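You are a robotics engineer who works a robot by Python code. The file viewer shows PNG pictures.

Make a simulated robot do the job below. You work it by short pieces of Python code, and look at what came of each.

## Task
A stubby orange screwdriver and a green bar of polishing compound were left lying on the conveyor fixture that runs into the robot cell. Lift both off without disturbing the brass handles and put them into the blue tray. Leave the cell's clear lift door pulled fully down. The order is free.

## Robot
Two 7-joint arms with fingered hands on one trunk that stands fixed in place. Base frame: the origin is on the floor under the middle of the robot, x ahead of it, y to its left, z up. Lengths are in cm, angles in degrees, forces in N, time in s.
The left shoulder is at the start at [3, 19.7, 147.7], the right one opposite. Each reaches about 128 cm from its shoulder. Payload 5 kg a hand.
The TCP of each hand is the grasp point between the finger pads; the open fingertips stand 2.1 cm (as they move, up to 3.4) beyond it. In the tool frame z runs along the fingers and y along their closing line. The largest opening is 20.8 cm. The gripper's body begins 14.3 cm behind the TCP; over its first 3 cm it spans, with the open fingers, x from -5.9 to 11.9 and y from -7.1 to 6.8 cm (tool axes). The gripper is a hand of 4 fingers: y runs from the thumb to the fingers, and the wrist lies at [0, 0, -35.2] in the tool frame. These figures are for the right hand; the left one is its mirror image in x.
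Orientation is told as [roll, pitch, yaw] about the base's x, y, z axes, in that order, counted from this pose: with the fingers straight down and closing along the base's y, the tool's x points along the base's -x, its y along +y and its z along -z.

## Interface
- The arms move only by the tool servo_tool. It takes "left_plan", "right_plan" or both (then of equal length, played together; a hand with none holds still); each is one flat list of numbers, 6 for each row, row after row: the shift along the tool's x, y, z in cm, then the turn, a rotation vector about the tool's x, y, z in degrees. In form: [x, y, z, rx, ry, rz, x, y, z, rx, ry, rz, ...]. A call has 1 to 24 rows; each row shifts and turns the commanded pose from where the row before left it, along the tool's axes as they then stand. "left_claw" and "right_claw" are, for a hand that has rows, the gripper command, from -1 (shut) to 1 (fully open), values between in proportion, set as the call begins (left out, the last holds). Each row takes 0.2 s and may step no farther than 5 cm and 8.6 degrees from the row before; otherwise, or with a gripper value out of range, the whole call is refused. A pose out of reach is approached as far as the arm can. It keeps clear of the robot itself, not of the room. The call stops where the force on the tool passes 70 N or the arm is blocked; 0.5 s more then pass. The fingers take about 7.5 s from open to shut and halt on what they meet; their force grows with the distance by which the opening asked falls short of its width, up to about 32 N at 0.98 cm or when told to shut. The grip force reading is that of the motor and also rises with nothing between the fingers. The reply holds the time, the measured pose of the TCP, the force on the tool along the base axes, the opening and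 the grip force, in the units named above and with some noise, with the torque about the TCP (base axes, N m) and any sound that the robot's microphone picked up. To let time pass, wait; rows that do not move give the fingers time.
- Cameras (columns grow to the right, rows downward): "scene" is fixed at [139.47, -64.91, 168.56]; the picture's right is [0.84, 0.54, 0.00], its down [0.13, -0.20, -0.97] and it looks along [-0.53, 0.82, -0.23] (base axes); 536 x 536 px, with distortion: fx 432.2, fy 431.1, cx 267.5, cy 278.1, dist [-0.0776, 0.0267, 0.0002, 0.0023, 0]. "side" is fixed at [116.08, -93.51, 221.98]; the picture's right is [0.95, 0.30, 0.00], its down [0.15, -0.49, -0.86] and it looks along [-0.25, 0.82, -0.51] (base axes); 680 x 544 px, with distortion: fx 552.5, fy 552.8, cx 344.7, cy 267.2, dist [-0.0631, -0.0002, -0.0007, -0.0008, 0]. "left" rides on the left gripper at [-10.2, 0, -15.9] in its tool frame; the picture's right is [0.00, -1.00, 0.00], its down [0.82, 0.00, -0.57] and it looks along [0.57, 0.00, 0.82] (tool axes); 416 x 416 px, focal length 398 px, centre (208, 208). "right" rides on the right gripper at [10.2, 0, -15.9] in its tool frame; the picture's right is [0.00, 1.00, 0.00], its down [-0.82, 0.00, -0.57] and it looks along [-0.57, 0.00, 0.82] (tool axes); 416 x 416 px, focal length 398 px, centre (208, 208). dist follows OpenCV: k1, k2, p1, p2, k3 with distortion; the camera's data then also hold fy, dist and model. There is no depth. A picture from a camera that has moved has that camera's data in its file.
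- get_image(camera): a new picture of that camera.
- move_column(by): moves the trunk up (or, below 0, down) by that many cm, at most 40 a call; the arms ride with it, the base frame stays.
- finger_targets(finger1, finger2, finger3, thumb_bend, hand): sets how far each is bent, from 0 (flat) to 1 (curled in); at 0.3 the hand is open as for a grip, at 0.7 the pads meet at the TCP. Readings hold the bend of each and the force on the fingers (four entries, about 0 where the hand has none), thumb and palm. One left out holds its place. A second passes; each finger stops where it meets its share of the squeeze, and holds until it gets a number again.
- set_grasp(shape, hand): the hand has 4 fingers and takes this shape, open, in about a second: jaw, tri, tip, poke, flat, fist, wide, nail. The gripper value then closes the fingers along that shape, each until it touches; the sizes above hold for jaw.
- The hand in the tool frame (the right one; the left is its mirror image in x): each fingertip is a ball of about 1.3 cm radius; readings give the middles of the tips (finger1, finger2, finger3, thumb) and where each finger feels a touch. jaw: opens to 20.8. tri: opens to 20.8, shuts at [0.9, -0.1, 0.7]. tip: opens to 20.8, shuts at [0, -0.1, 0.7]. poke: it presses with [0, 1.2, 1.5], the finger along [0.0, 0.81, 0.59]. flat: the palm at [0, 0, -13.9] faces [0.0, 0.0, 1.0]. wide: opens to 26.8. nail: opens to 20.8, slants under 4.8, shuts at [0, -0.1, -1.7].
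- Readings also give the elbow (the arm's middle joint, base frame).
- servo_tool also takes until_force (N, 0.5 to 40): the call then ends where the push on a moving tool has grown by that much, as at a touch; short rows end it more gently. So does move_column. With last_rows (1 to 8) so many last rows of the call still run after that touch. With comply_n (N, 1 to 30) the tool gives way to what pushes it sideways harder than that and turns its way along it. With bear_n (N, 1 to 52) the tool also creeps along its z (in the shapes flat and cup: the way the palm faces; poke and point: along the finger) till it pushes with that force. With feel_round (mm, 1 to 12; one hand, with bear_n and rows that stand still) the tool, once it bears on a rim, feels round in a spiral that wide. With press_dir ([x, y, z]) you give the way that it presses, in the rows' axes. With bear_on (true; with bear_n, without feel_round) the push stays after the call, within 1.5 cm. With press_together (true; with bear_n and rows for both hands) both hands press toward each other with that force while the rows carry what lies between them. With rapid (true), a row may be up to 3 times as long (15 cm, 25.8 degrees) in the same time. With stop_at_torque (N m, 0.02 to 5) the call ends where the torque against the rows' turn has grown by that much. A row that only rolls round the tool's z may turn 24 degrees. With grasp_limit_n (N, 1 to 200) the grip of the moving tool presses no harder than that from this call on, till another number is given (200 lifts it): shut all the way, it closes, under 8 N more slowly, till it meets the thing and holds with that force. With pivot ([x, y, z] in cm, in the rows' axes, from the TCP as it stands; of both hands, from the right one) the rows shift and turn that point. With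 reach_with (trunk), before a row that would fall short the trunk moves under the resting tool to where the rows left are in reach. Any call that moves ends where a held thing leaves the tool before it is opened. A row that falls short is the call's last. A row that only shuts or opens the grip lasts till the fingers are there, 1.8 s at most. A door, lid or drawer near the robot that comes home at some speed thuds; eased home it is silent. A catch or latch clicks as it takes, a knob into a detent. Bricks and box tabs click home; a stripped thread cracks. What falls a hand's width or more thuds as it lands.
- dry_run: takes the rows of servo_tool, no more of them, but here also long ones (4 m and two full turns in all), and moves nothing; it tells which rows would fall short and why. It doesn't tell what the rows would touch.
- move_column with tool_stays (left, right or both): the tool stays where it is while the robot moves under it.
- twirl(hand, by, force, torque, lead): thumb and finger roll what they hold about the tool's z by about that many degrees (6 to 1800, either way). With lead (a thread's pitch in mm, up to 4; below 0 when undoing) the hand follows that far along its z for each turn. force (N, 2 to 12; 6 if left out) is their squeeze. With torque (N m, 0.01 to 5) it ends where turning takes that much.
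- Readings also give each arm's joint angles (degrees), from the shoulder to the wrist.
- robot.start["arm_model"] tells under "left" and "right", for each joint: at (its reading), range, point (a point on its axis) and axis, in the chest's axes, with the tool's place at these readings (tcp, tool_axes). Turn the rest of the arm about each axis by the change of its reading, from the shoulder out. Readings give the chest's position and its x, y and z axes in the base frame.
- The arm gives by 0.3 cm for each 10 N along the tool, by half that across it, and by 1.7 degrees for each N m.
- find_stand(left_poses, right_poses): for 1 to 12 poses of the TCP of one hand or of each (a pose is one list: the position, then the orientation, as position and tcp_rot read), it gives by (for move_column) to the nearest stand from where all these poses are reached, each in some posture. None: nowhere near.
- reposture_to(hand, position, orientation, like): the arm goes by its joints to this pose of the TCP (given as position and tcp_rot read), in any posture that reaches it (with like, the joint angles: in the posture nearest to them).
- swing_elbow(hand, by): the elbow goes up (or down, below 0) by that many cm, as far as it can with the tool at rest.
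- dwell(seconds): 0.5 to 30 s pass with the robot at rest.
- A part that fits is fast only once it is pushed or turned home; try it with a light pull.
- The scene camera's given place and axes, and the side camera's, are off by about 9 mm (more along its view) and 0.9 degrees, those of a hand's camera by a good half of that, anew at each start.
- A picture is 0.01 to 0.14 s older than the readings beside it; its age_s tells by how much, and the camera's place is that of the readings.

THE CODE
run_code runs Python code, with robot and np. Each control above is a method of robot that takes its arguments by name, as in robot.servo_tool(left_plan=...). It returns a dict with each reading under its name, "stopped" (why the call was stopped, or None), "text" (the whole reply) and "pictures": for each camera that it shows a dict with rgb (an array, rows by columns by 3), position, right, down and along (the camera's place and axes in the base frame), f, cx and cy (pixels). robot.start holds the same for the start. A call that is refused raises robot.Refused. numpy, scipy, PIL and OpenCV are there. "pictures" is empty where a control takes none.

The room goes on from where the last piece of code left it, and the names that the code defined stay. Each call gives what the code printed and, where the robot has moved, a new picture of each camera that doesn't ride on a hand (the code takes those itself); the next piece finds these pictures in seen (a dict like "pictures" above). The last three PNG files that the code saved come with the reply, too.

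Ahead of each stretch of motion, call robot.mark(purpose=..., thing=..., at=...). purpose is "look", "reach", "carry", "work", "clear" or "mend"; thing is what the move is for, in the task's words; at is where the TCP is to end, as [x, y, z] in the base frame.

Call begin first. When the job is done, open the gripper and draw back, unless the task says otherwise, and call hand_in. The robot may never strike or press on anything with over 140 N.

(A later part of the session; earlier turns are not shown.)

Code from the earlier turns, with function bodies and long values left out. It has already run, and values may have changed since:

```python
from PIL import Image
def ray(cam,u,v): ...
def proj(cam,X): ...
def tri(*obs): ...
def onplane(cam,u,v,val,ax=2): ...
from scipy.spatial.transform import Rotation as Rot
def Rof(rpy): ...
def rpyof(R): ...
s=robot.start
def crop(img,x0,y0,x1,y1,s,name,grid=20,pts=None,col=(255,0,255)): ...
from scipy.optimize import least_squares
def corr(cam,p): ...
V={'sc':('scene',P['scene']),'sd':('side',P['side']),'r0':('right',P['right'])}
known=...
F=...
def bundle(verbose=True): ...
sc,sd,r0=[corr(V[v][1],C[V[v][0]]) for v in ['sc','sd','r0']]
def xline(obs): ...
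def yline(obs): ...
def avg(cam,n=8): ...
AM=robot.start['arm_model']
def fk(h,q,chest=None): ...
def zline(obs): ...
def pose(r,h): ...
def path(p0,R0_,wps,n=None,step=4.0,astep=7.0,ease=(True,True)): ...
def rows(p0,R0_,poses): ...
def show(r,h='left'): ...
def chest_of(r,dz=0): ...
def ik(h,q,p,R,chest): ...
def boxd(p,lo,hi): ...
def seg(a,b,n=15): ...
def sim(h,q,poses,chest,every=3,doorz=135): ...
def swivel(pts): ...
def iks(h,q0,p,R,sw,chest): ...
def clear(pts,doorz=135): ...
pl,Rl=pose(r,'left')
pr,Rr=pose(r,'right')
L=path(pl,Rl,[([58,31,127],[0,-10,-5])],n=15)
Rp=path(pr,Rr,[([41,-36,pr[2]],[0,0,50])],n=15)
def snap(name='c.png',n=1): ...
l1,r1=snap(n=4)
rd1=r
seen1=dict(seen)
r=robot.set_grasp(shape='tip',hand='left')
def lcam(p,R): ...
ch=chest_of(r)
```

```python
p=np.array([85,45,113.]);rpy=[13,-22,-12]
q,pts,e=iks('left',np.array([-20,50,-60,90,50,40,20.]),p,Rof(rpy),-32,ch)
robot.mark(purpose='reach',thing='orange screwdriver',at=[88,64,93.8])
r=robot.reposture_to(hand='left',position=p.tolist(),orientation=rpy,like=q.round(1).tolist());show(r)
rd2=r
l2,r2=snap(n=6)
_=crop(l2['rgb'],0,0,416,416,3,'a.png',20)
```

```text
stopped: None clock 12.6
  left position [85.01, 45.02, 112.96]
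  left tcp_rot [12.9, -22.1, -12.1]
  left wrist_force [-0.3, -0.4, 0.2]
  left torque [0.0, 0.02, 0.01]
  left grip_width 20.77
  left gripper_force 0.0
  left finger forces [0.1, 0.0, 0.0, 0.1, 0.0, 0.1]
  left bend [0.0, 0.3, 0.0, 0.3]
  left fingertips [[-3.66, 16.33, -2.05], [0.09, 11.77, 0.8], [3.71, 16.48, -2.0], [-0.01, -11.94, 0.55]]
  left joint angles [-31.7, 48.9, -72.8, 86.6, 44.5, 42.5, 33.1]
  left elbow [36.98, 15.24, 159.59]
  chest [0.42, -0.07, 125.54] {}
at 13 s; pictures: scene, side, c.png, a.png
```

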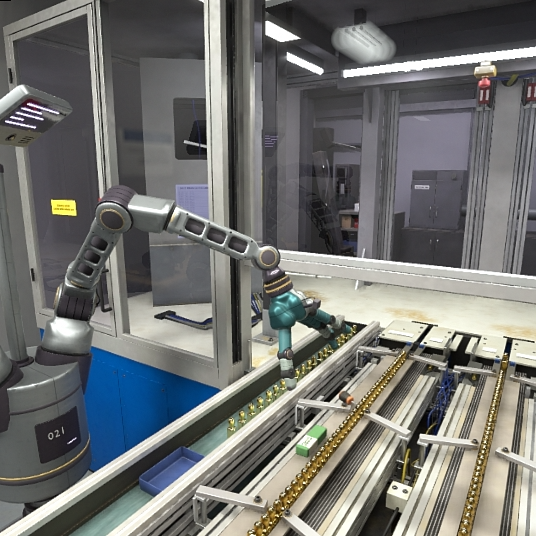

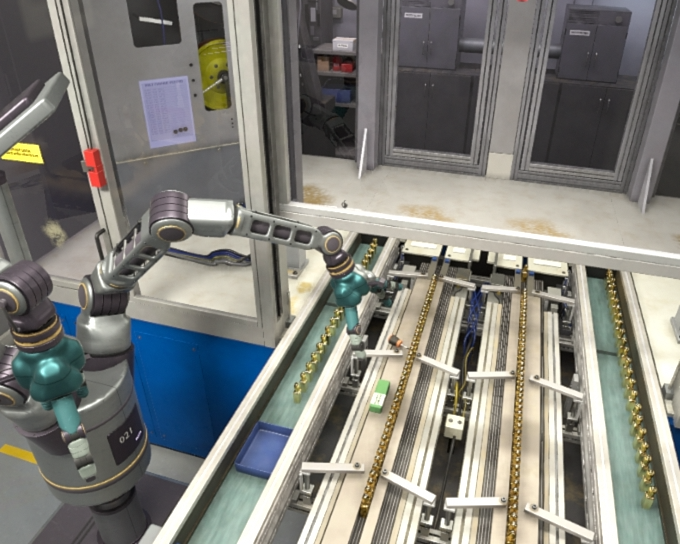

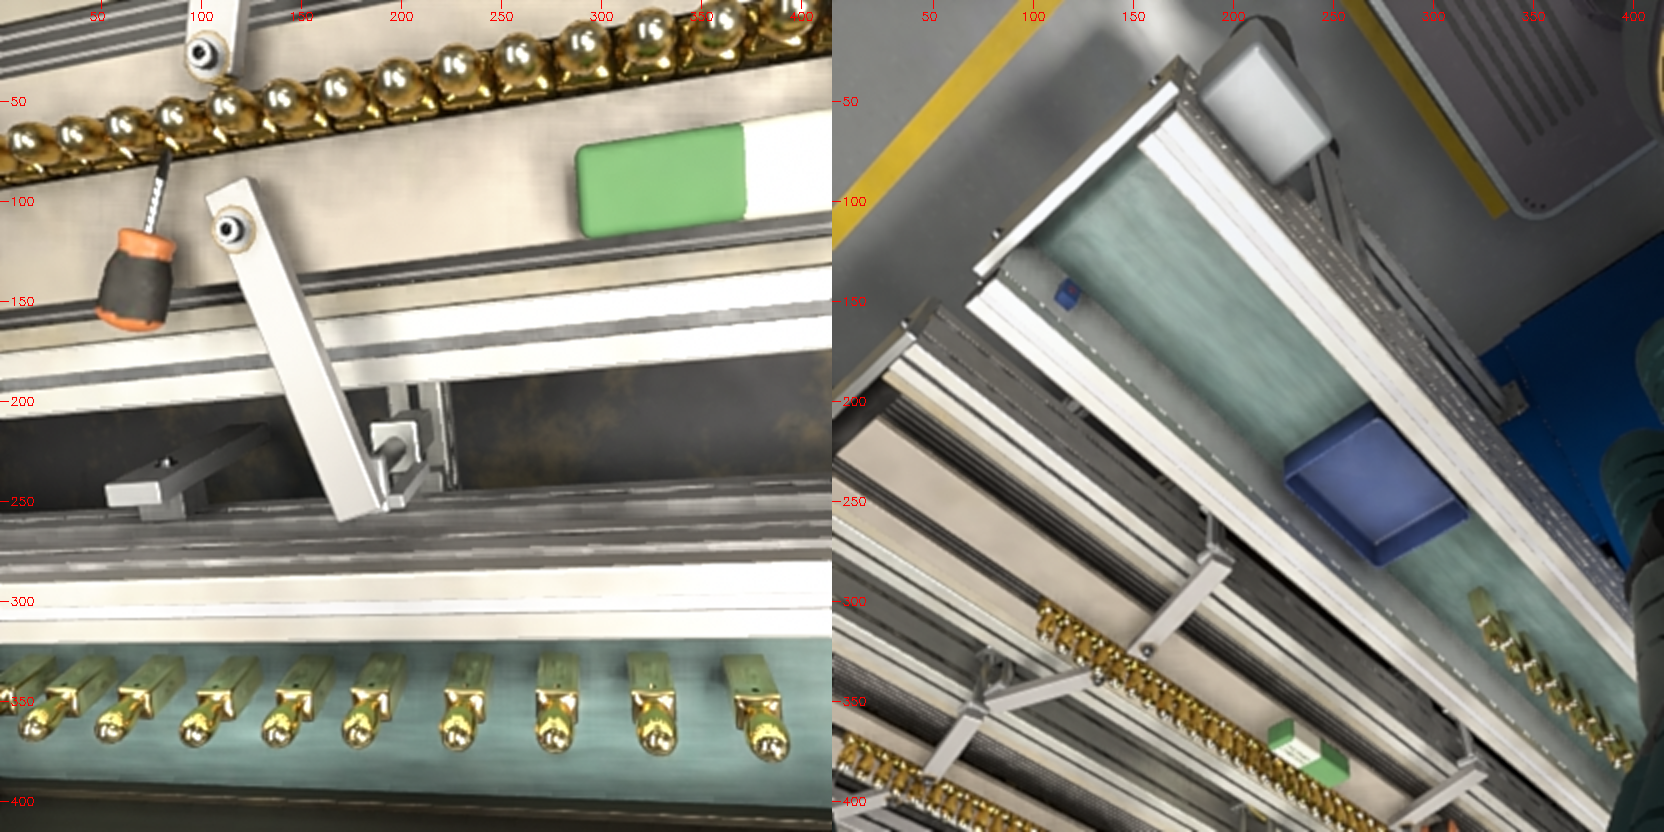

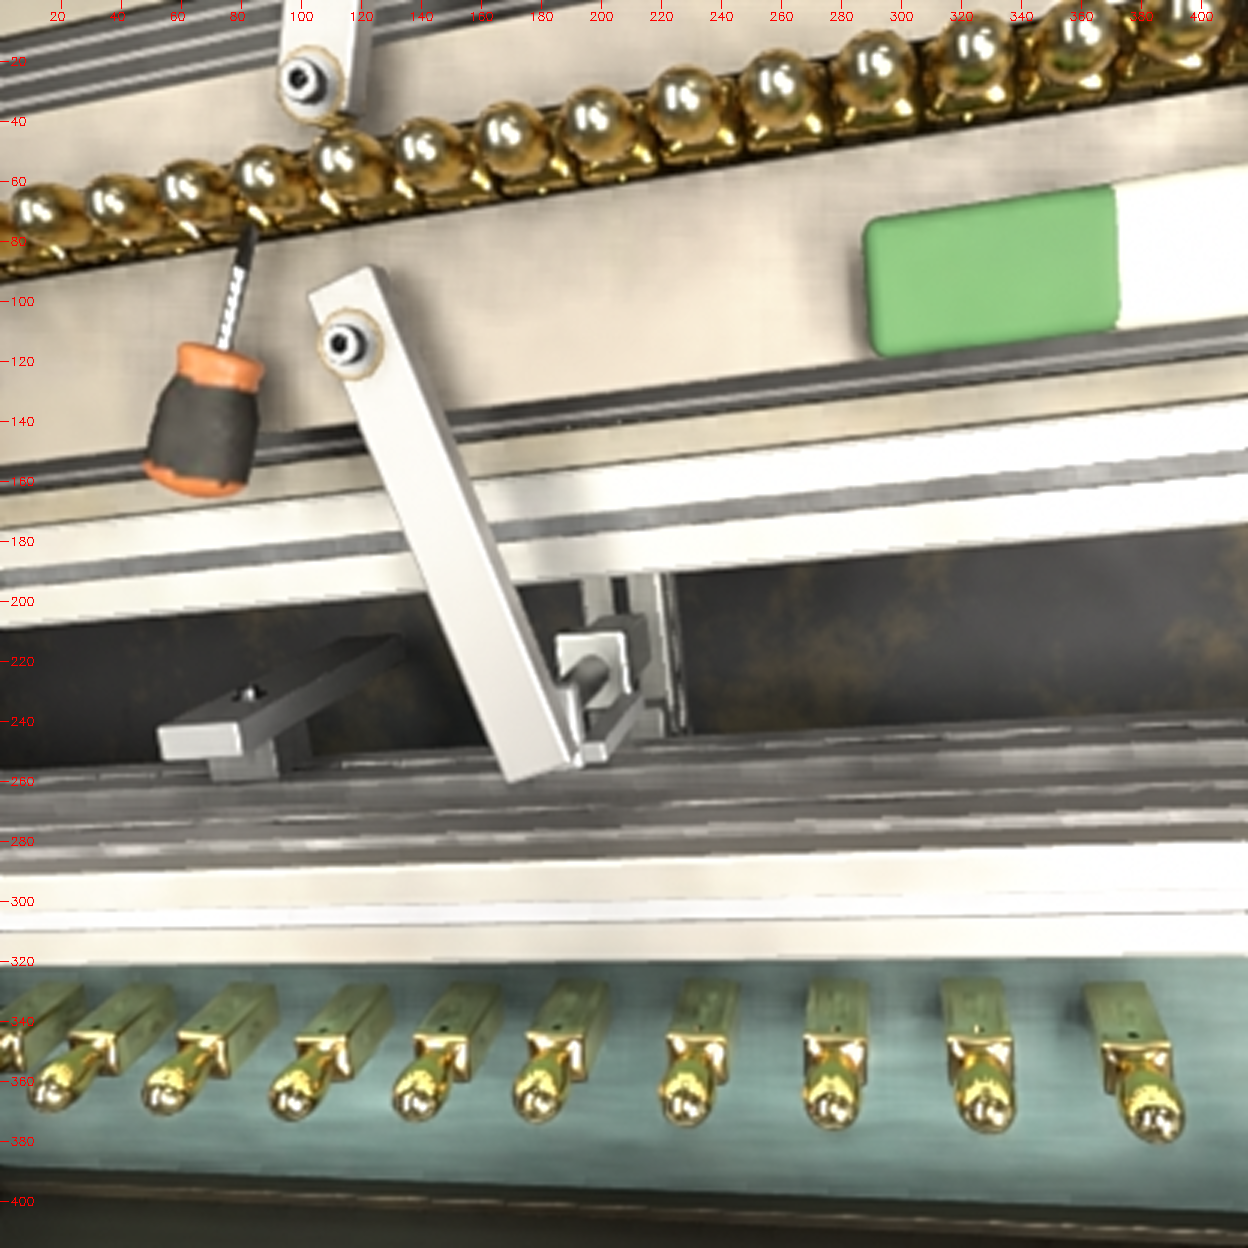

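```python
P2={c:avg(c,4) for c in ['scene','side']}
def tipsw(r,h='left'): return np.array(r[h+'_position'])+np.array(r[h+'_fingertips'])@Rof(r[h+'_tcp_rot']).T
T=tipsw(rd2);print(T,proj(sc,T),proj(sd,T))
a=crop(P2['scene']['rgb'],270,305,370,400,7,None,10,proj(sc,T))
b=crop(P2['side']['rgb'],320,265,420,360,7,None,10,proj(sd,T))
T1=tipsw(rd1);print(proj(sc,T1),proj(sd,T1))
a1=crop(seen1['scene']['rgb'],165,280,265,345,7,None,10,proj(sc,T1))
b1=crop(seen1['side']['rgb'],230,270,330,335,7,None,10,proj(sd,T1))
Image.fromarray(np.vstack([np.hstack([a,b]),np.hstack([a1,b1])])).save('a.png')
_=crop(r2['rgb'],120,190,350,400,6,'b.png',10)
_=crop(l1['rgb'],160,0,416,130,6,'c.png',10)
```

```text
[[ 89.49  59.87 119.57]
 [ 86.69  56.58 114.64]
 [ 82.85  61.46 116.78]
 [ 83.78  33.51 110.  ]] [[348.47 329.14]
 [335.78 344.9 ]
 [331.45 331.96]
 [292.56 384.05]] [[399.84 286.49]
 [388.87 302.51]
 [381.45 287.7 ]
 [362.18 354.47]]
[[248.83 307.72]
 [240.17 307.72]
 [231.96 307.45]
 [184.98 327.38]] [[305.78 282.4 ]
 [295.24 281.73]
 [285.22 280.99]
 [258.54 323.83]]
at 13 s; pictures: a.png, b.png, c.png
```

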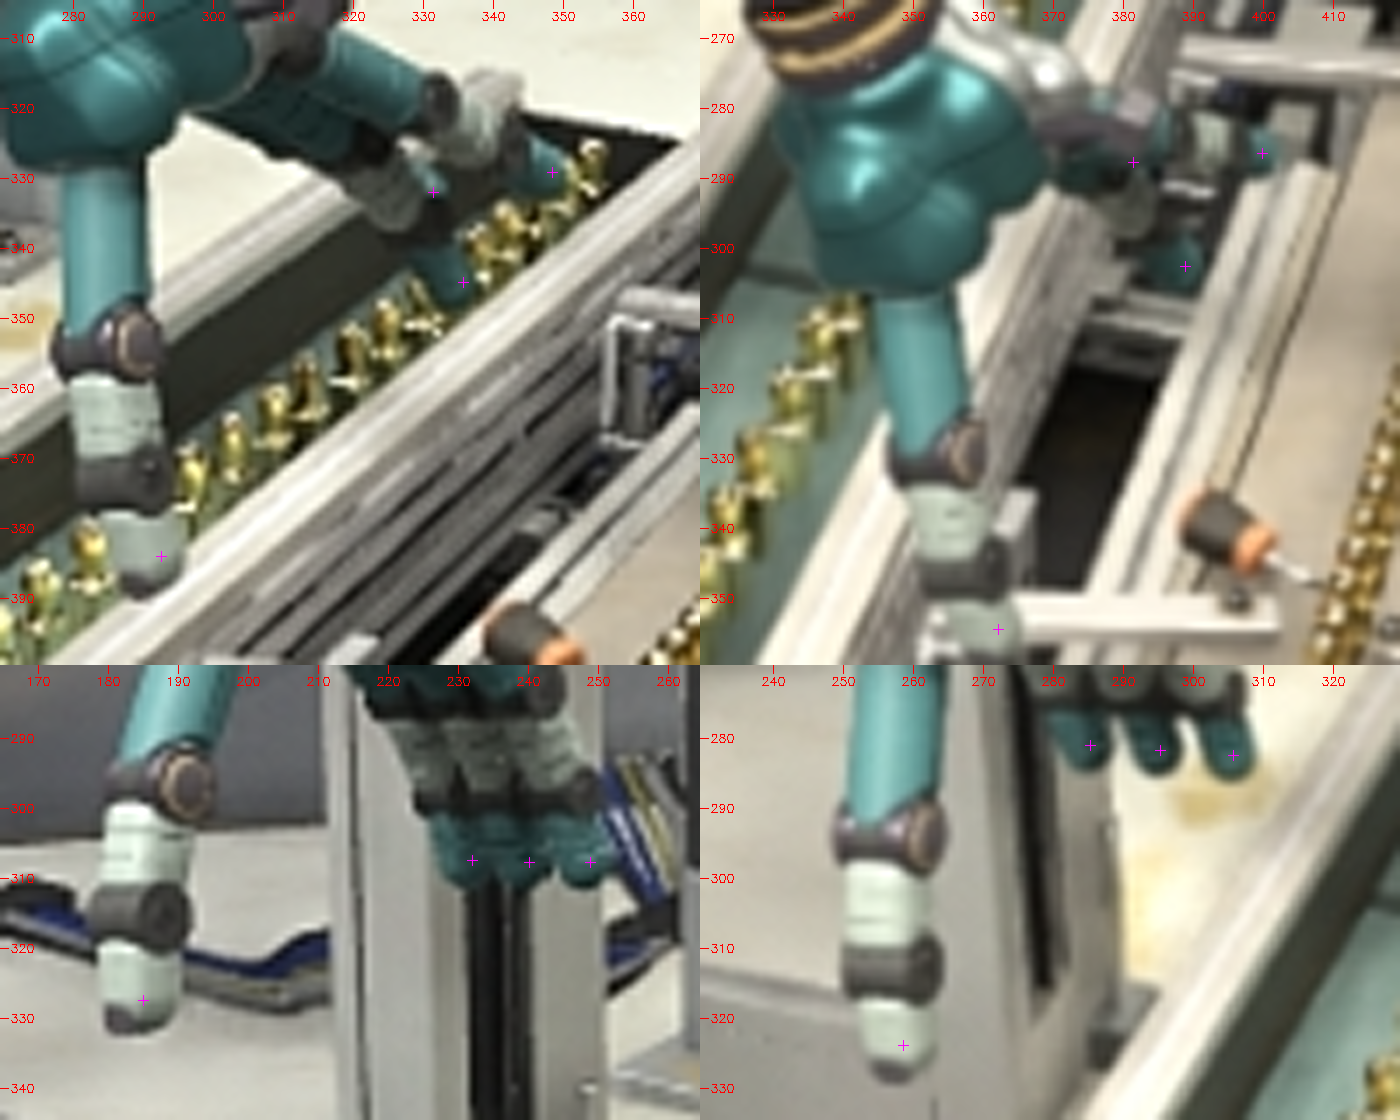

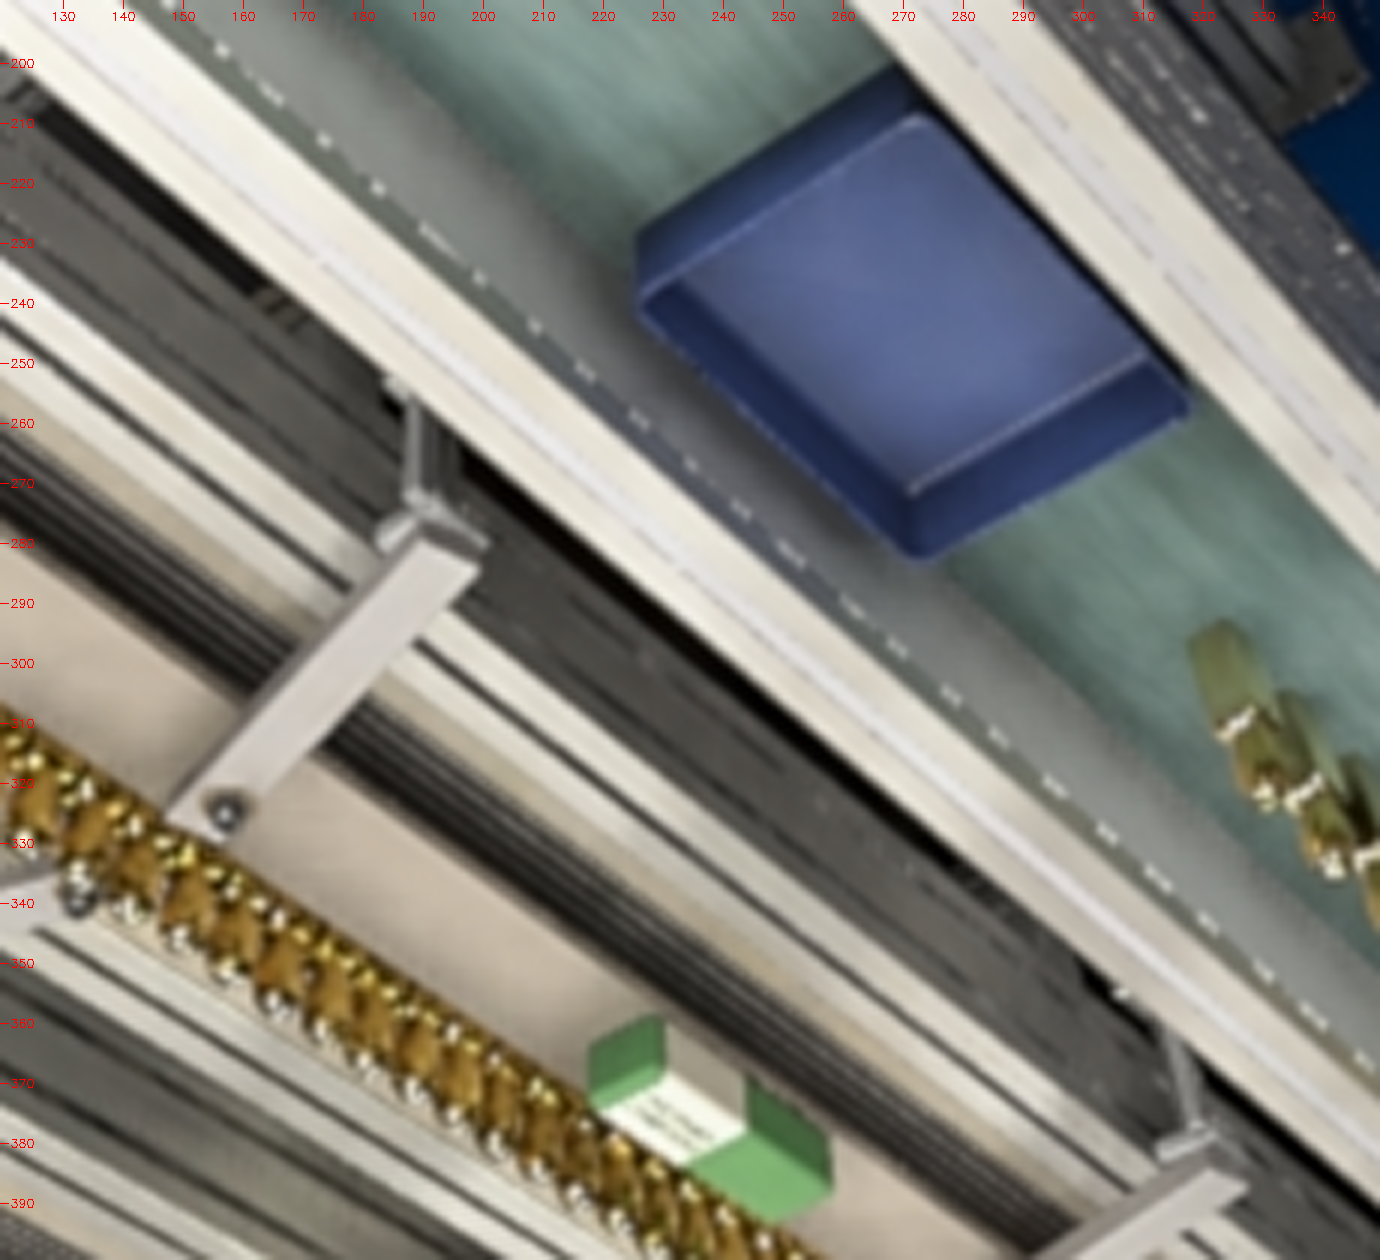

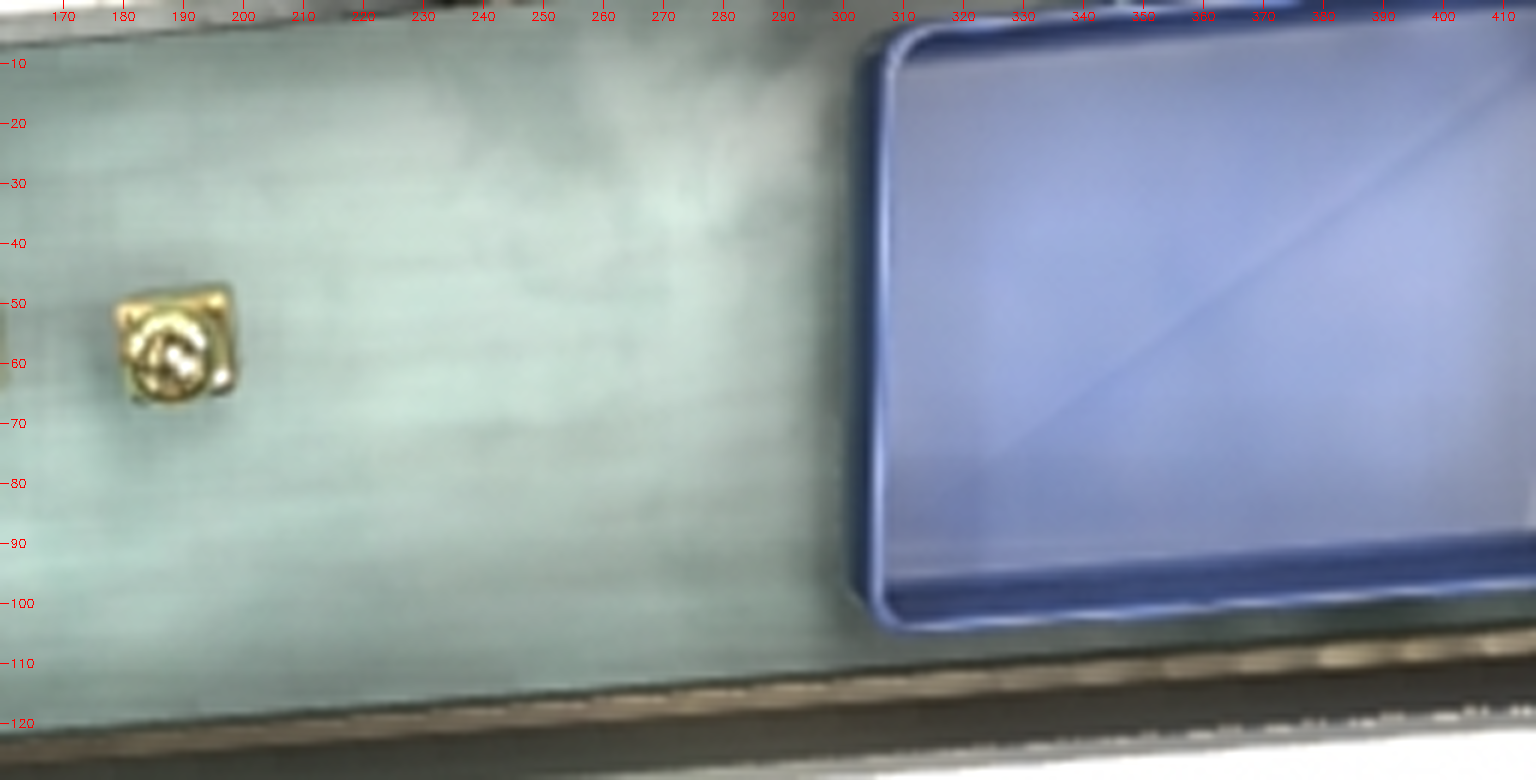

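```python
V.update({'l1':('left',l1),'l2':('left',l2),'r2':('right',r2)})
known+=[('sc',T[3],(290.7,384.3)),('sc',T[0],(346.7,329)),('sc',T[1],(334,344.3)),('sd',T[3],(360,354.5)),('sd',T[0],(398.3,286.3)),('sd',T[1],(387.3,302.2)),
('sc',T1[3],(184.3,326.8)),('sc',T1[2],(231,307.4)),('sc',T1[1],(239,307.6)),('sc',T1[0],(247.6,307.7)),('sd',T1[3],(257.5,323.8)),('sd',T1[2],(284.6,281)),('sd',T1[1],(294.6,281.6)),('sd',T1[0],(305,282.3))]
F['S3']['l2']=(113,114.3);F['S4']['l2']=(99.3,26.3)
F['S1']['r2']=(156.8,325.6);F['S2']['r2']=(132.5,339.8)
F['T1']={'sc':(182,445.7),'sd':(258,421),'l1':(306.5,103.2),'r2':(317.7,257.5)}
F['T2']={'sc':(138.5,477),'sd':(234.5,462.5),'r2':(272.3,208.5)}
F['T3']={'r0':(247,53.5),'l1':(309.5,6.5),'r2':(272.7,283)}
F['T4']={'r0':(164,55),'r2':(226,240.5)}
F['TF1']={'sc':(182.5,456.5),'sd':(259.5,429),'r2':(310.5,248)}
F['TF3']={'r0':(243.7,47.7),'r2':(271,271.3)}
F['H1']={'sc':(231,419.5),'sd':(297,385),'r0':(331.5,31),'l1':(187.7,60),'l2':(384.5,372),'r2':(330,321)}
F['A1']={'sc':(299,398.3),'sd':(352.7,349.2),'l2':(169,260)}
F['A2']={'sc':(349,408.3),'sd':(402,353.3),'l2':(123,87.5)}
C,X=bundle()
def cc(cam,name): return corr(cam,C[name])
sc,sd,r0,L2,R2=[corr(V[v][1],C[V[v][0]]) for v in ['sc','sd','r0','l2','r2']]
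print('neck',tri((sc,351,400.7),(sd,400.5,343.7),(L2,73.5,117.5)))
print('handle mid',tri((sc,344.3,396),(sd,394.3,339.8),(L2,67,143)))
print('butt',tri((sc,341,393.5),(sd,389.7,336.7),(L2,63,163)))
print('shaft dark start',tri((sd,406.3,347.2),(L2,79.7,88.5)))
print('tip',onplane(L2,83,73.5,92.3),onplane(L2,83,73.5,93))
print('plate near edge',yline([(r0,250,155.3),(sd,350,459),(sd,387,359),(sc,260,489),(L2,200,132),(L2,0,155)]))
print('plate far edge',yline([(r0,120,181.5),(sd,349,539),(sd,356,517),(L2,200,66),(L2,400,35)]))
print('bar',tri((sc,326,427.3),(sd,389.3,380.5),(r0,345,175.5),(L2,288.5,74)),tri((sc,315.7,424.3),(sd,379,378.8),(r0,347,160.5),(L2,291,117.5)))
print(tri((sc,295.8,446),(sd,370,405.5),(r0,291,161),(R2,230,368)),tri((sc,307.3,449.5),(sd,380.7,407.3),(r0,289.5,176),(R2,217.5,373)))
_=crop(l2['rgb'],20,40,150,180,8,'a.png',10)
```

```text
cost 21.97364557939462 198
scene [-0.66  0.35 -0.48  0.09  0.17  0.18]
side [ 0.3  -0.15 -1.21 -0.82  0.5   0.09]
right [ 0.14  0.26 -0.41 -0.49  0.42  0.41]
left [ 0.09 -0.    0.52  0.25 -0.09 -0.19]
S1 [90.58  5.46 93.89] [0.13 0.19 0.25]
S2 [98.68  5.5  93.84] [0.13 0.2  0.25]
S3 [90.58 57.83 93.87] [0.14 0.29 0.25]
S4 [98.68 57.82 93.88] [0.13 0.29 0.25]
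S5 [131.31  57.86  93.86] [0.17 0.36 0.26]
S6 [139.4   57.89  93.86] [0.18 0.36 0.26]
S7 [131.35   5.42  93.89] [0.18 0.25 0.26]
S8 [139.38   5.4   93.87] [0.19 0.26 0.27]
B1 [113.45  41.79  81.43] [0.2  0.83 0.76]
B2 [116.5   41.67  81.59] [0.15 0.38 0.39]
T1 [54.09 17.68 87.27] [0.18 0.23 0.28]
T2 [54.08  0.39 87.14] [0.2  0.24 0.3 ]
T3 [66.18 17.62 87.42] [0.17 0.22 0.37]
T4 [66.19  0.4  87.68] [0.23 0.24 0.5 ]
TF1 [54.67 17.16 84.03] [0.22 0.3  0.34]
TF3 [65.81 17.26 84.09] [0.25 0.32 0.54]
H1 [61.35 33.57 90.79] [0.16 0.23 0.24]
A1 [75.23 54.61 92.83] [0.18 0.31 0.32]
A2 [92.98 56.56 93.55] [0.13 0.3  0.3 ]
neck (array([91.05, 62.93, 92.61]), [0.02, 0.11, 0.11])
handle mid (array([88.46, 63.56, 93.41]), [0.18, 0.16, 0.05])
butt (array([86.57, 64.58, 93.44]), [0.1, 0.19, 0.13])
shaft dark start (array([93.62, 61.47, 92.83]), [0.03, 0.03])
tip [95.11 61.14 92.3 ] [94.98 60.77 93.  ]
plate near edge (array([87.96, 91.58]), array([ 0.06,  0.19, -0.09,  0.  , -0.02, -0.13]))
plate far edge (array([94.43, 91.45]), array([-0.27, -0.16, -0.14,  0.23,  0.3 ]))
bar (array([91.87, 41.01, 94.37]), [0.08, 0.02, 0.12, 0.07]) (array([88.26, 41.06, 94.06]), [0.08, 0.06, 0.12, 0.02])
(array([88.28, 28.52, 93.99]), [0.16, 0.19, 0.29, 0.49]) (array([91.97, 28.41, 94.21]), [0.1, 0.05, 0.14, 0.16])
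at 13 s; pictures: a.png
```

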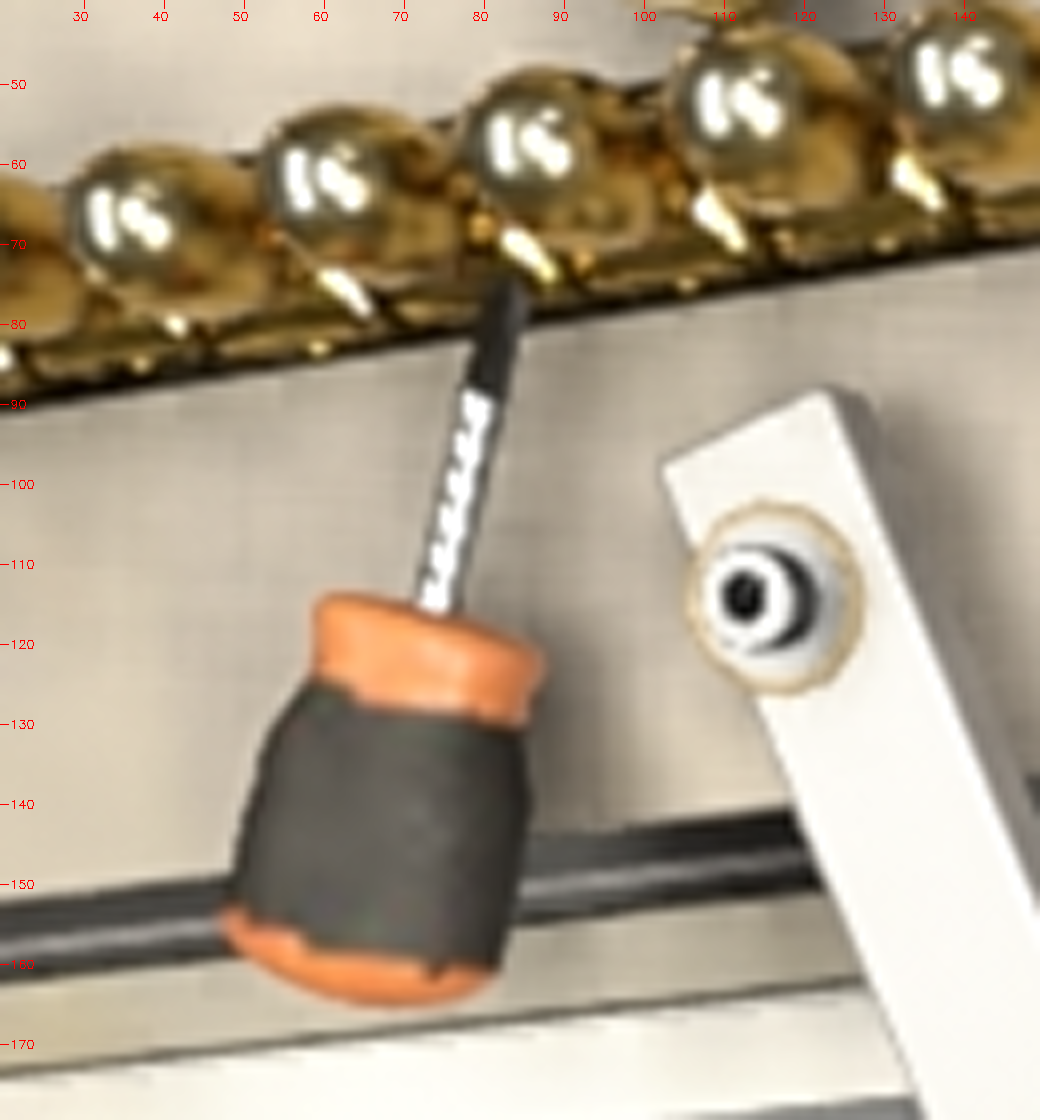

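```python
def claw(w): return float(np.clip(w/20.8*2-1,-1,1))
rpy_s=[17,-21,-24];Rs=Rof(rpy_s)
Hc=np.array([88.0,64.0,93.15])
G=Hc-Rs@np.array([0,0,0.7+0.6])
pre=G-3.3*Rs[:,2]
print(G,pre)
pl,Rl=pose(r,'left');ch=chest_of(r)
L=path(pl,Rl,[([85.4,57,101],[17,-21,-22]),(pre,Rs)],n=22)
sim('left',r['left_joint angles'],L,ch,3)
d=robot.dry_run(left_plan=rows(pl,Rl,L));print(d['text'])
_=crop(P2['scene']['rgb'],200,220,330,330,8,'a.png',10,proj(sc,[fk('left',r['left_joint angles'],ch)[0][5]+np.array(o) for o in ([0,0,0],[0,0,5],[4.2,2.7,0])]))
```

```text
[87.44 63.83 94.31] [86.01 63.41 97.26]
0 [ 85.  45. 113.] q [-31.  49. -72.  86.  45.  42.  33.] el [ 37.  15. 159.] wr [ 71.  40. 144.] e0.0 wall 24.8 door 22.0
3 [ 85.  47. 110.] q [-27.  49. -69.  86.  46.  40.  28.] el [ 38.  17. 158.] wr [ 71.  42. 142.] e0.0 wall 23.4 door 20.4
6 [ 85.  50. 107.] q [-23.  49. -66.  86.  47.  37.  23.] el [ 39.  19. 157.] wr [ 70.  45. 139.] e0.0 wall 21.8 door 18.4
9 [ 85.  52. 105.] q [-18.  50. -63.  85.  49.  36.  18.] el [ 40.  22. 156.] wr [ 70.  47. 136.] e0.0 wall 20.1 door 16.2
12 [ 85.  55. 102.] q [-14.  50. -60.  84.  50.  34.  13.] el [ 41.  24. 155.] wr [ 70.  50. 134.] e0.0 wall 18.4 door 13.9
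15 [ 85.  58. 100.] q [ -9.  51. -57.  81.  51.  34.   9.] el [ 42.  27. 153.] wr [ 70.  53. 132.] e0.0 wall 16.7 door 11.4
18 [86. 61. 98.] q [ -4.  52. -55.  78.  52.  35.   6.] el [ 43.  30. 151.] wr [ 71.  57. 130.] e0.0 wall 14.9 door 9.1
21 [86. 63. 97.] q [ -1.  53. -54.  75.  52.  36.   5.] el [ 43.  31. 150.] wr [ 71.  59. 129.] e0.0 wall 13.7 door 8.1
every row is in reach
left fingertips at the last pose, as now bent (base frame): [[93.0, 76.8, 104.9], [89.7, 74.3, 99.8], [86.7, 79.6, 102.3], [82.7, 52.6, 93.5]]
at 13 s; pictures: scene, side, a.png
```

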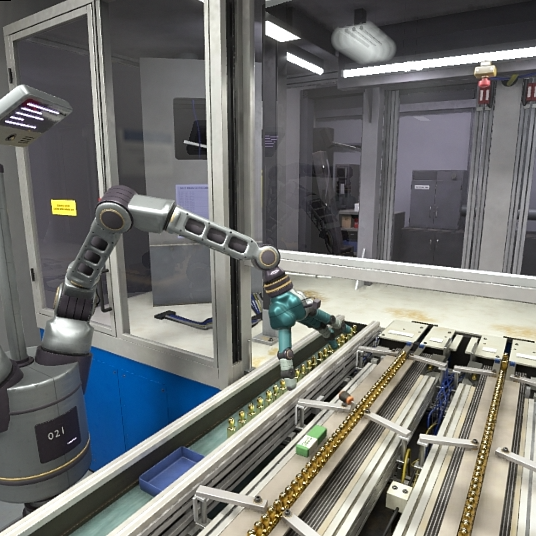

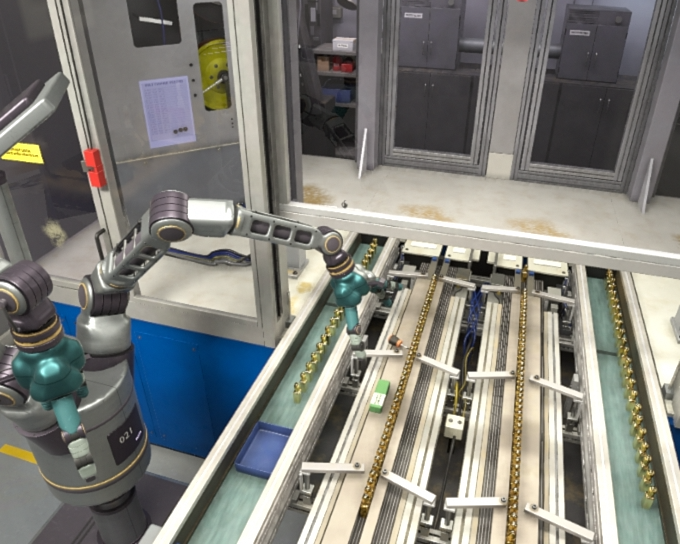

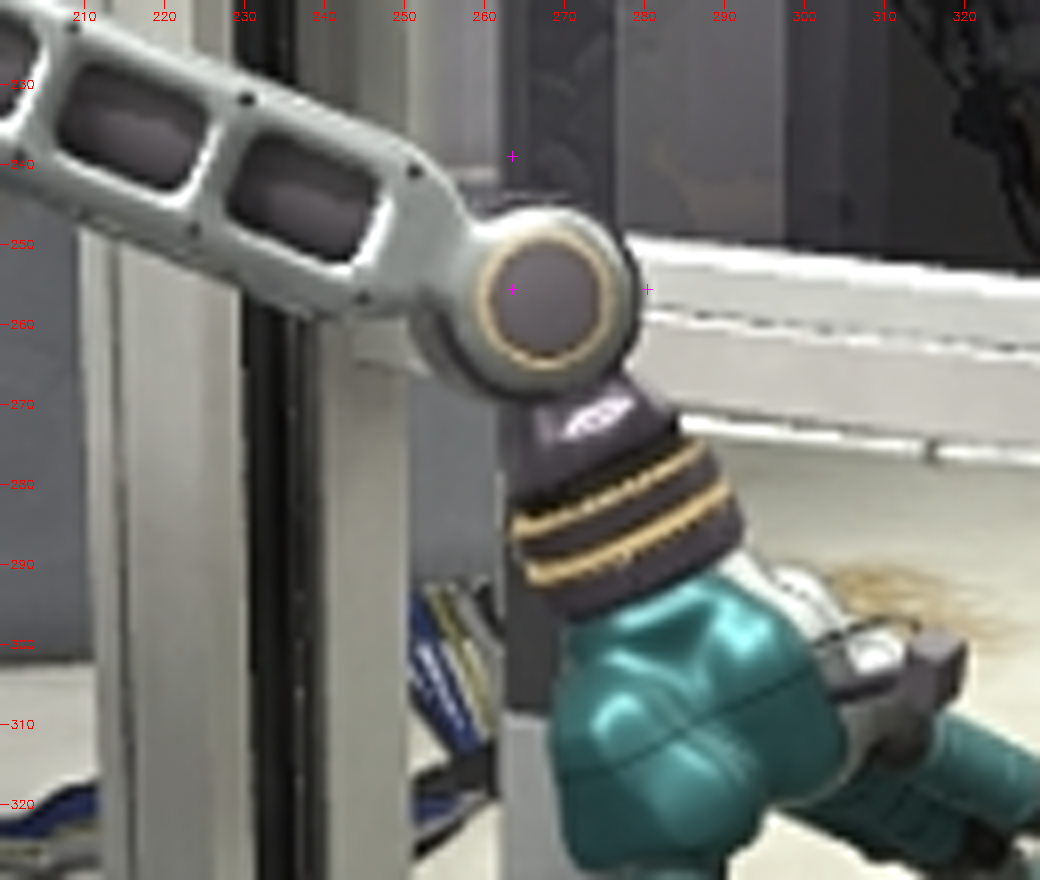

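```python
robot.mark(purpose='reach',thing='orange screwdriver',at=G.round(1).tolist())
L=path(pl,Rl,[([85.3,58,101.3],[17,-21,-22]),(pre,Rs)],n=24)
r=robot.servo_tool(left_plan=rows(pl,Rl,L),left_claw=claw(5.0));show(r)
rd3=r
l3=avg('left',6);L3=cc(l3,'left')
r_=robot.get_image(camera='left');print([k for k in r_])
T=tipsw(r)
_=crop(l3['rgb'],0,0,416,416,3,'a.png',20,proj(L3,np.vstack([T[[1,3]],Hc,X['S3'],X['S4'],[91.05,62.93,92.8]])))
```

```text
stopped: None clock 18.4
  left position [85.86, 63.48, 97.32]
  left tcp_rot [16.9, -20.6, -23.8]
  left wrist_force [0.4, -0.6, 0.4]
  left torque [-0.08, -0.01, 0.03]
  left grip_width 5.01
  left gripper_force 0.0
  left finger forces [0.0, 0.0, 0.0, 0.0, 0.0, 0.0]
  left bend [0.0, 0.61, 0.0, 0.6]
  left fingertips [[-3.86, 16.42, -1.88], [-0.04, 3.7, 0.81], [3.72, 16.33, -1.88], [0.0, -3.93, 0.53]]
  left joint angles [-1.3, 52.5, -53.6, 75.5, 50.9, 35.7, 5.5]
  left elbow [42.58, 31.15, 150.2]
  chest [0.53, 0.08, 125.58] {}
['stopped', 'text', 'taken', 'pictures']
at 18 s; pictures: scene, side, a.png
```

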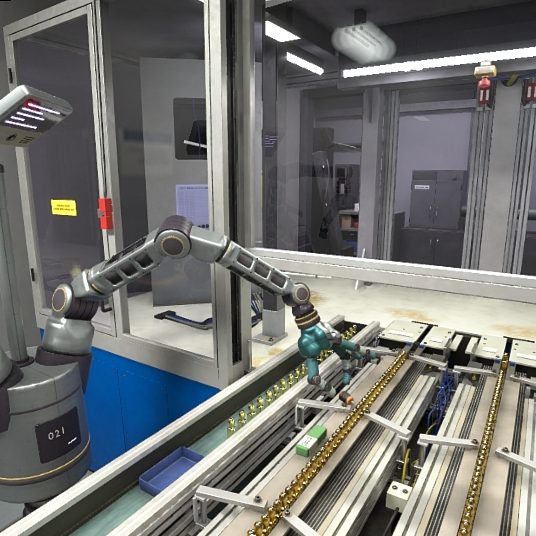

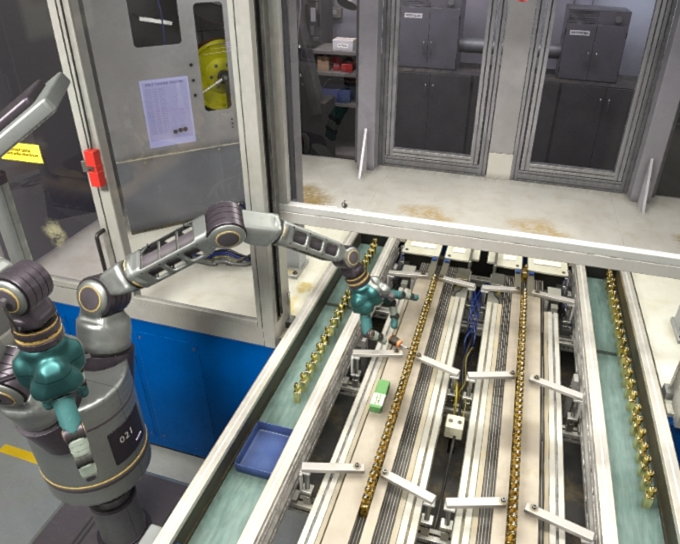

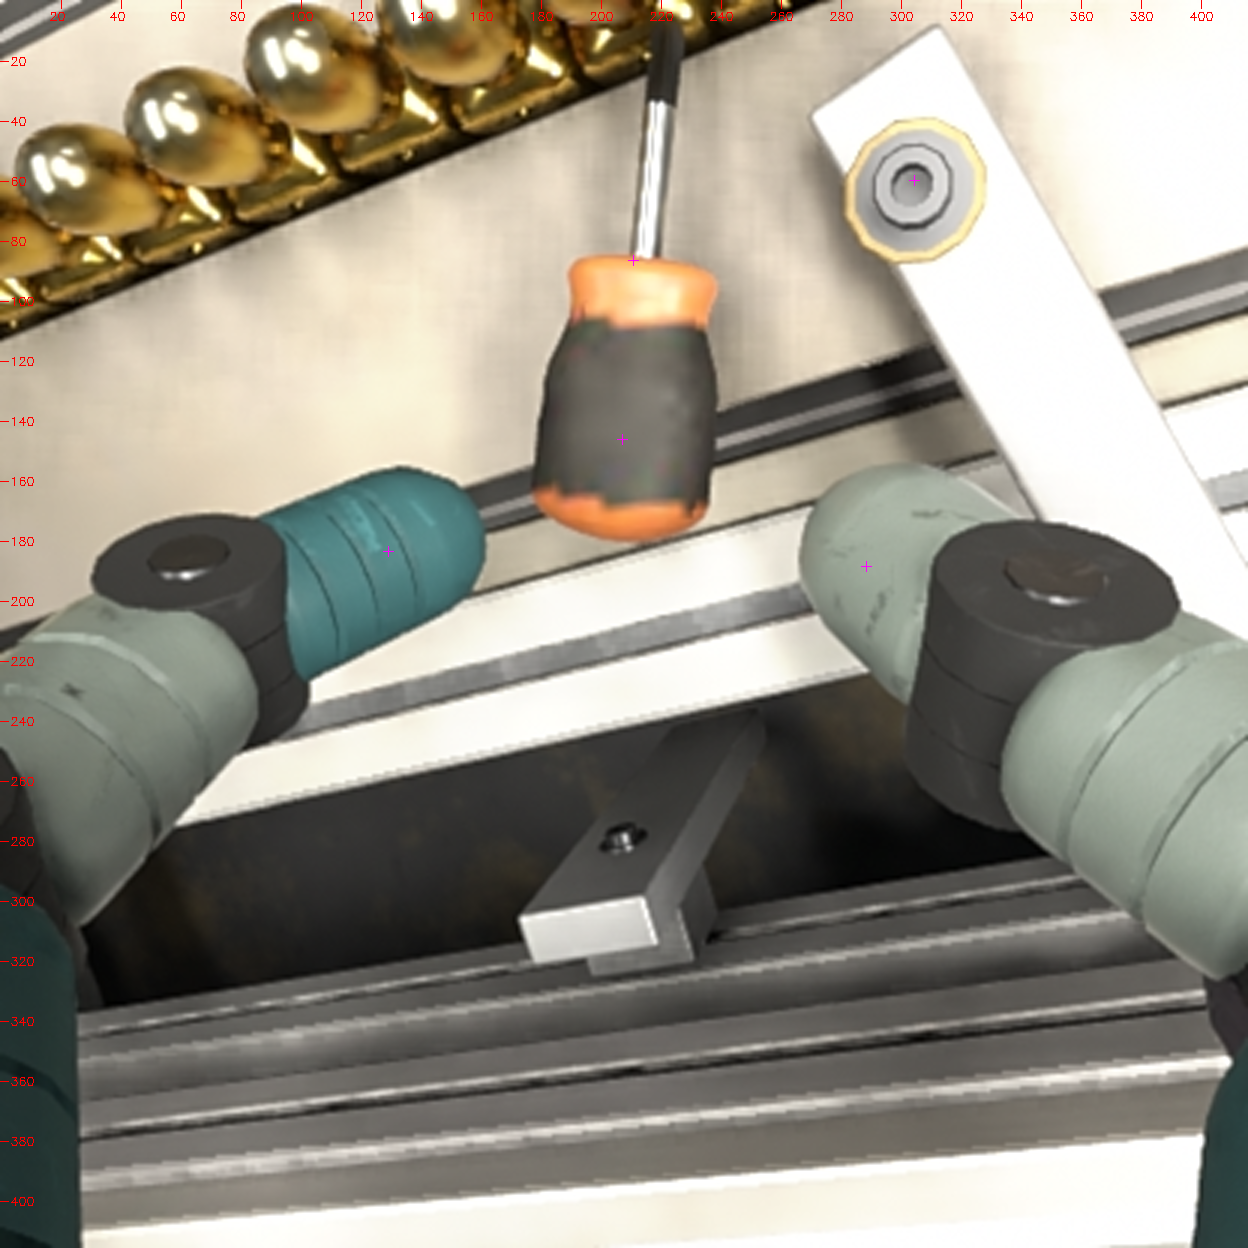

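```python
V['l3']=('left',l3)
known+=[('l3',T[1],(134,183)),('l3',T[3],(293,187))]
F['S3']['l3']=(303.3,61)
F['D1']={'sd':(406.3,347.2),'l2':(79.7,88.5),'l3':(219.7,34)}
F['A2']['l3']=(312,8.5)
F['A3']={'l2':(102,98),'l3':(269.5,38)}
C,X=bundle()
sc,sd,r0,L2,R2,L3=[corr(V[v][1],C[V[v][0]]) for v in ['sc','sd','r0','l2','r2','l3']]
nk=tri((sc,351,400.7),(sd,400.5,343.7),(L2,73.5,117.5),(L3,214.3,88));print('neck',nk)
bt=tri((sc,341,393.5),(sd,389.7,336.7),(L2,63,163),(L3,206.5,179));print('butt',bt)
pl,Rl=pose(r,'left')
for z in (92.8,93.1,93.4):
    a=onplane(L3,208.3,146,z);print(z,a,Rl.T@(a-pl),onplane(L2,66.5,147,z),np.linalg.norm(onplane(L3,178.7,144,z)-onplane(L3,237.7,146,z)))
print('plate near edge',yline([(r0,250,155.3),(sd,350,459),(sd,387,359),(sc,260,489),(L2,200,132),(L2,0,155),(L3,250,136.5),(L3,400,86.5)]))
```

```text
cost 25.628795699104007 216
scene [-0.68  0.35 -0.56  0.09  0.19  0.16]
side [ 0.27 -0.08 -1.3  -0.79  0.52  0.09]
right [ 0.18  0.23 -0.49 -0.44  0.49  0.43]
left [-0.14  0.    0.52  0.14 -0.09 -0.23]
S1 [90.55  5.59 93.72] [0.12 0.14 0.17]
S2 [98.66  5.63 93.67] [0.12 0.15 0.18]
S3 [90.58 58.13 93.71] [0.06 0.07 0.16]
S4 [98.68 58.15 93.7 ] [0.09 0.14 0.18]
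S5 [131.38  58.13  93.69] [0.14 0.25 0.19]
S6 [139.49  58.16  93.69] [0.15 0.26 0.19]
S7 [131.39   5.55  93.71] [0.17 0.2  0.19]
S8 [139.44   5.54  93.69] [0.18 0.21 0.19]
B1 [113.47  42.06  81.19] [0.18 0.8  0.73]
B2 [116.53  41.93  81.37] [0.13 0.31 0.33]
T1 [53.97 17.88 87.06] [0.13 0.15 0.2 ]
T2 [53.98  0.52 86.96] [0.16 0.21 0.25]
T3 [66.1  17.82 87.2 ] [0.14 0.15 0.31]
T4 [66.11  0.52 87.5 ] [0.21 0.22 0.46]
TF1 [54.55 17.35 83.83] [0.18 0.26 0.28]
TF3 [65.72 17.43 83.91] [0.23 0.28 0.51]
H1 [61.23 33.77 90.67] [0.11 0.12 0.17]
A1 [75.1  54.94 92.62] [0.14 0.19 0.27]
A2 [92.91 57.13 93.07] [0.06 0.07 0.17]
D1 [93.58 61.99 92.41] [0.08 0.09 0.26]
A3 [92.34 59.47 92.92] [0.09 0.08 0.33]
neck (array([91.01, 63.17, 92.48]), [0.06, 0.12, 0.11, 0.09])
butt (array([86.45, 64.89, 93.26]), [0.15, 0.22, 0.05, 0.22])
92.8 [88.   64.27 92.8 ] [0.06 0.12 5.06] [88.  64.4 92.8] 3.5007570609798013
93.1 [87.99 64.18 93.1 ] [-0.08  0.12  4.78] [88.   64.21 93.1 ] 3.4470277051395986
93.4 [87.99 64.1  93.4 ] [-0.21  0.12  4.5 ] [88.   64.03 93.4 ] 3.4058919536591232
plate near edge (array([87.92, 91.42]), array([ 0.06,  0.19, -0.1 ,  0.01,  0.  , -0.09,  0.09, -0.15]))
at 18 s; pictures: none, as the robot has not moved
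```

```python
rpy_s=[17,-21,-22];Rs=Rof(rpy_s)
Hc=np.array([88.0,64.2,93.1])
G=Hc-Rs@np.array([0,-0.1,1.0])
robot.mark(purpose='reach',thing='orange screwdriver',at=G.round(1).tolist())
L=path(pl,Rl,[(G,Rs)],n=7)
r=robot.servo_tool(left_plan=rows(pl,Rl,L),until_force=4);show(r);print(G)
l4=avg('left',3);L4=cc(l4,'left')
_=crop(l4['rgb'],0,0,416,416,3,'a.png',20,proj(L4,np.vstack([tipsw(r)[[1,3]],Hc,X['S3']])))
```

```text
stopped: stopped in row 7 (left hand): the force on the tool changed by as much as was asked; the commanded pose now lies on the row's line, as far along as the tool got clock 20.8
  left position [87.62, 63.95, 94.21]
  left tcp_rot [16.8, -21.2, -22.3]
  left wrist_force [-0.3, -0.6, 1.0]
  left torque [-0.08, -0.09, -0.03]
  left grip_width 5.01
  left gripper_force 0.0
  left finger forces [0.0, 0.1, 0.0, 0.0, 1.3, 0.0]
  left bend [0.0, 0.61, 0.0, 0.6]
  left fingertips [[-3.86, 16.42, -1.88], [-0.04, 3.7, 0.81], [3.72, 16.33, -1.88], [0.0, -3.93, 0.53]]
  left joint angles [1.2, 55.9, -51.9, 72.0, 52.1, 34.7, 7.3]
  left elbow [43.98, 32.42, 147.67]
  chest [0.52, 0.08, 125.58] {'left_touch': [None, None, None, [-0.67, -4.5, 2.32]]}
[87.6  64.15 94.02]
at 21 s; pictures: scene, side, a.png
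```

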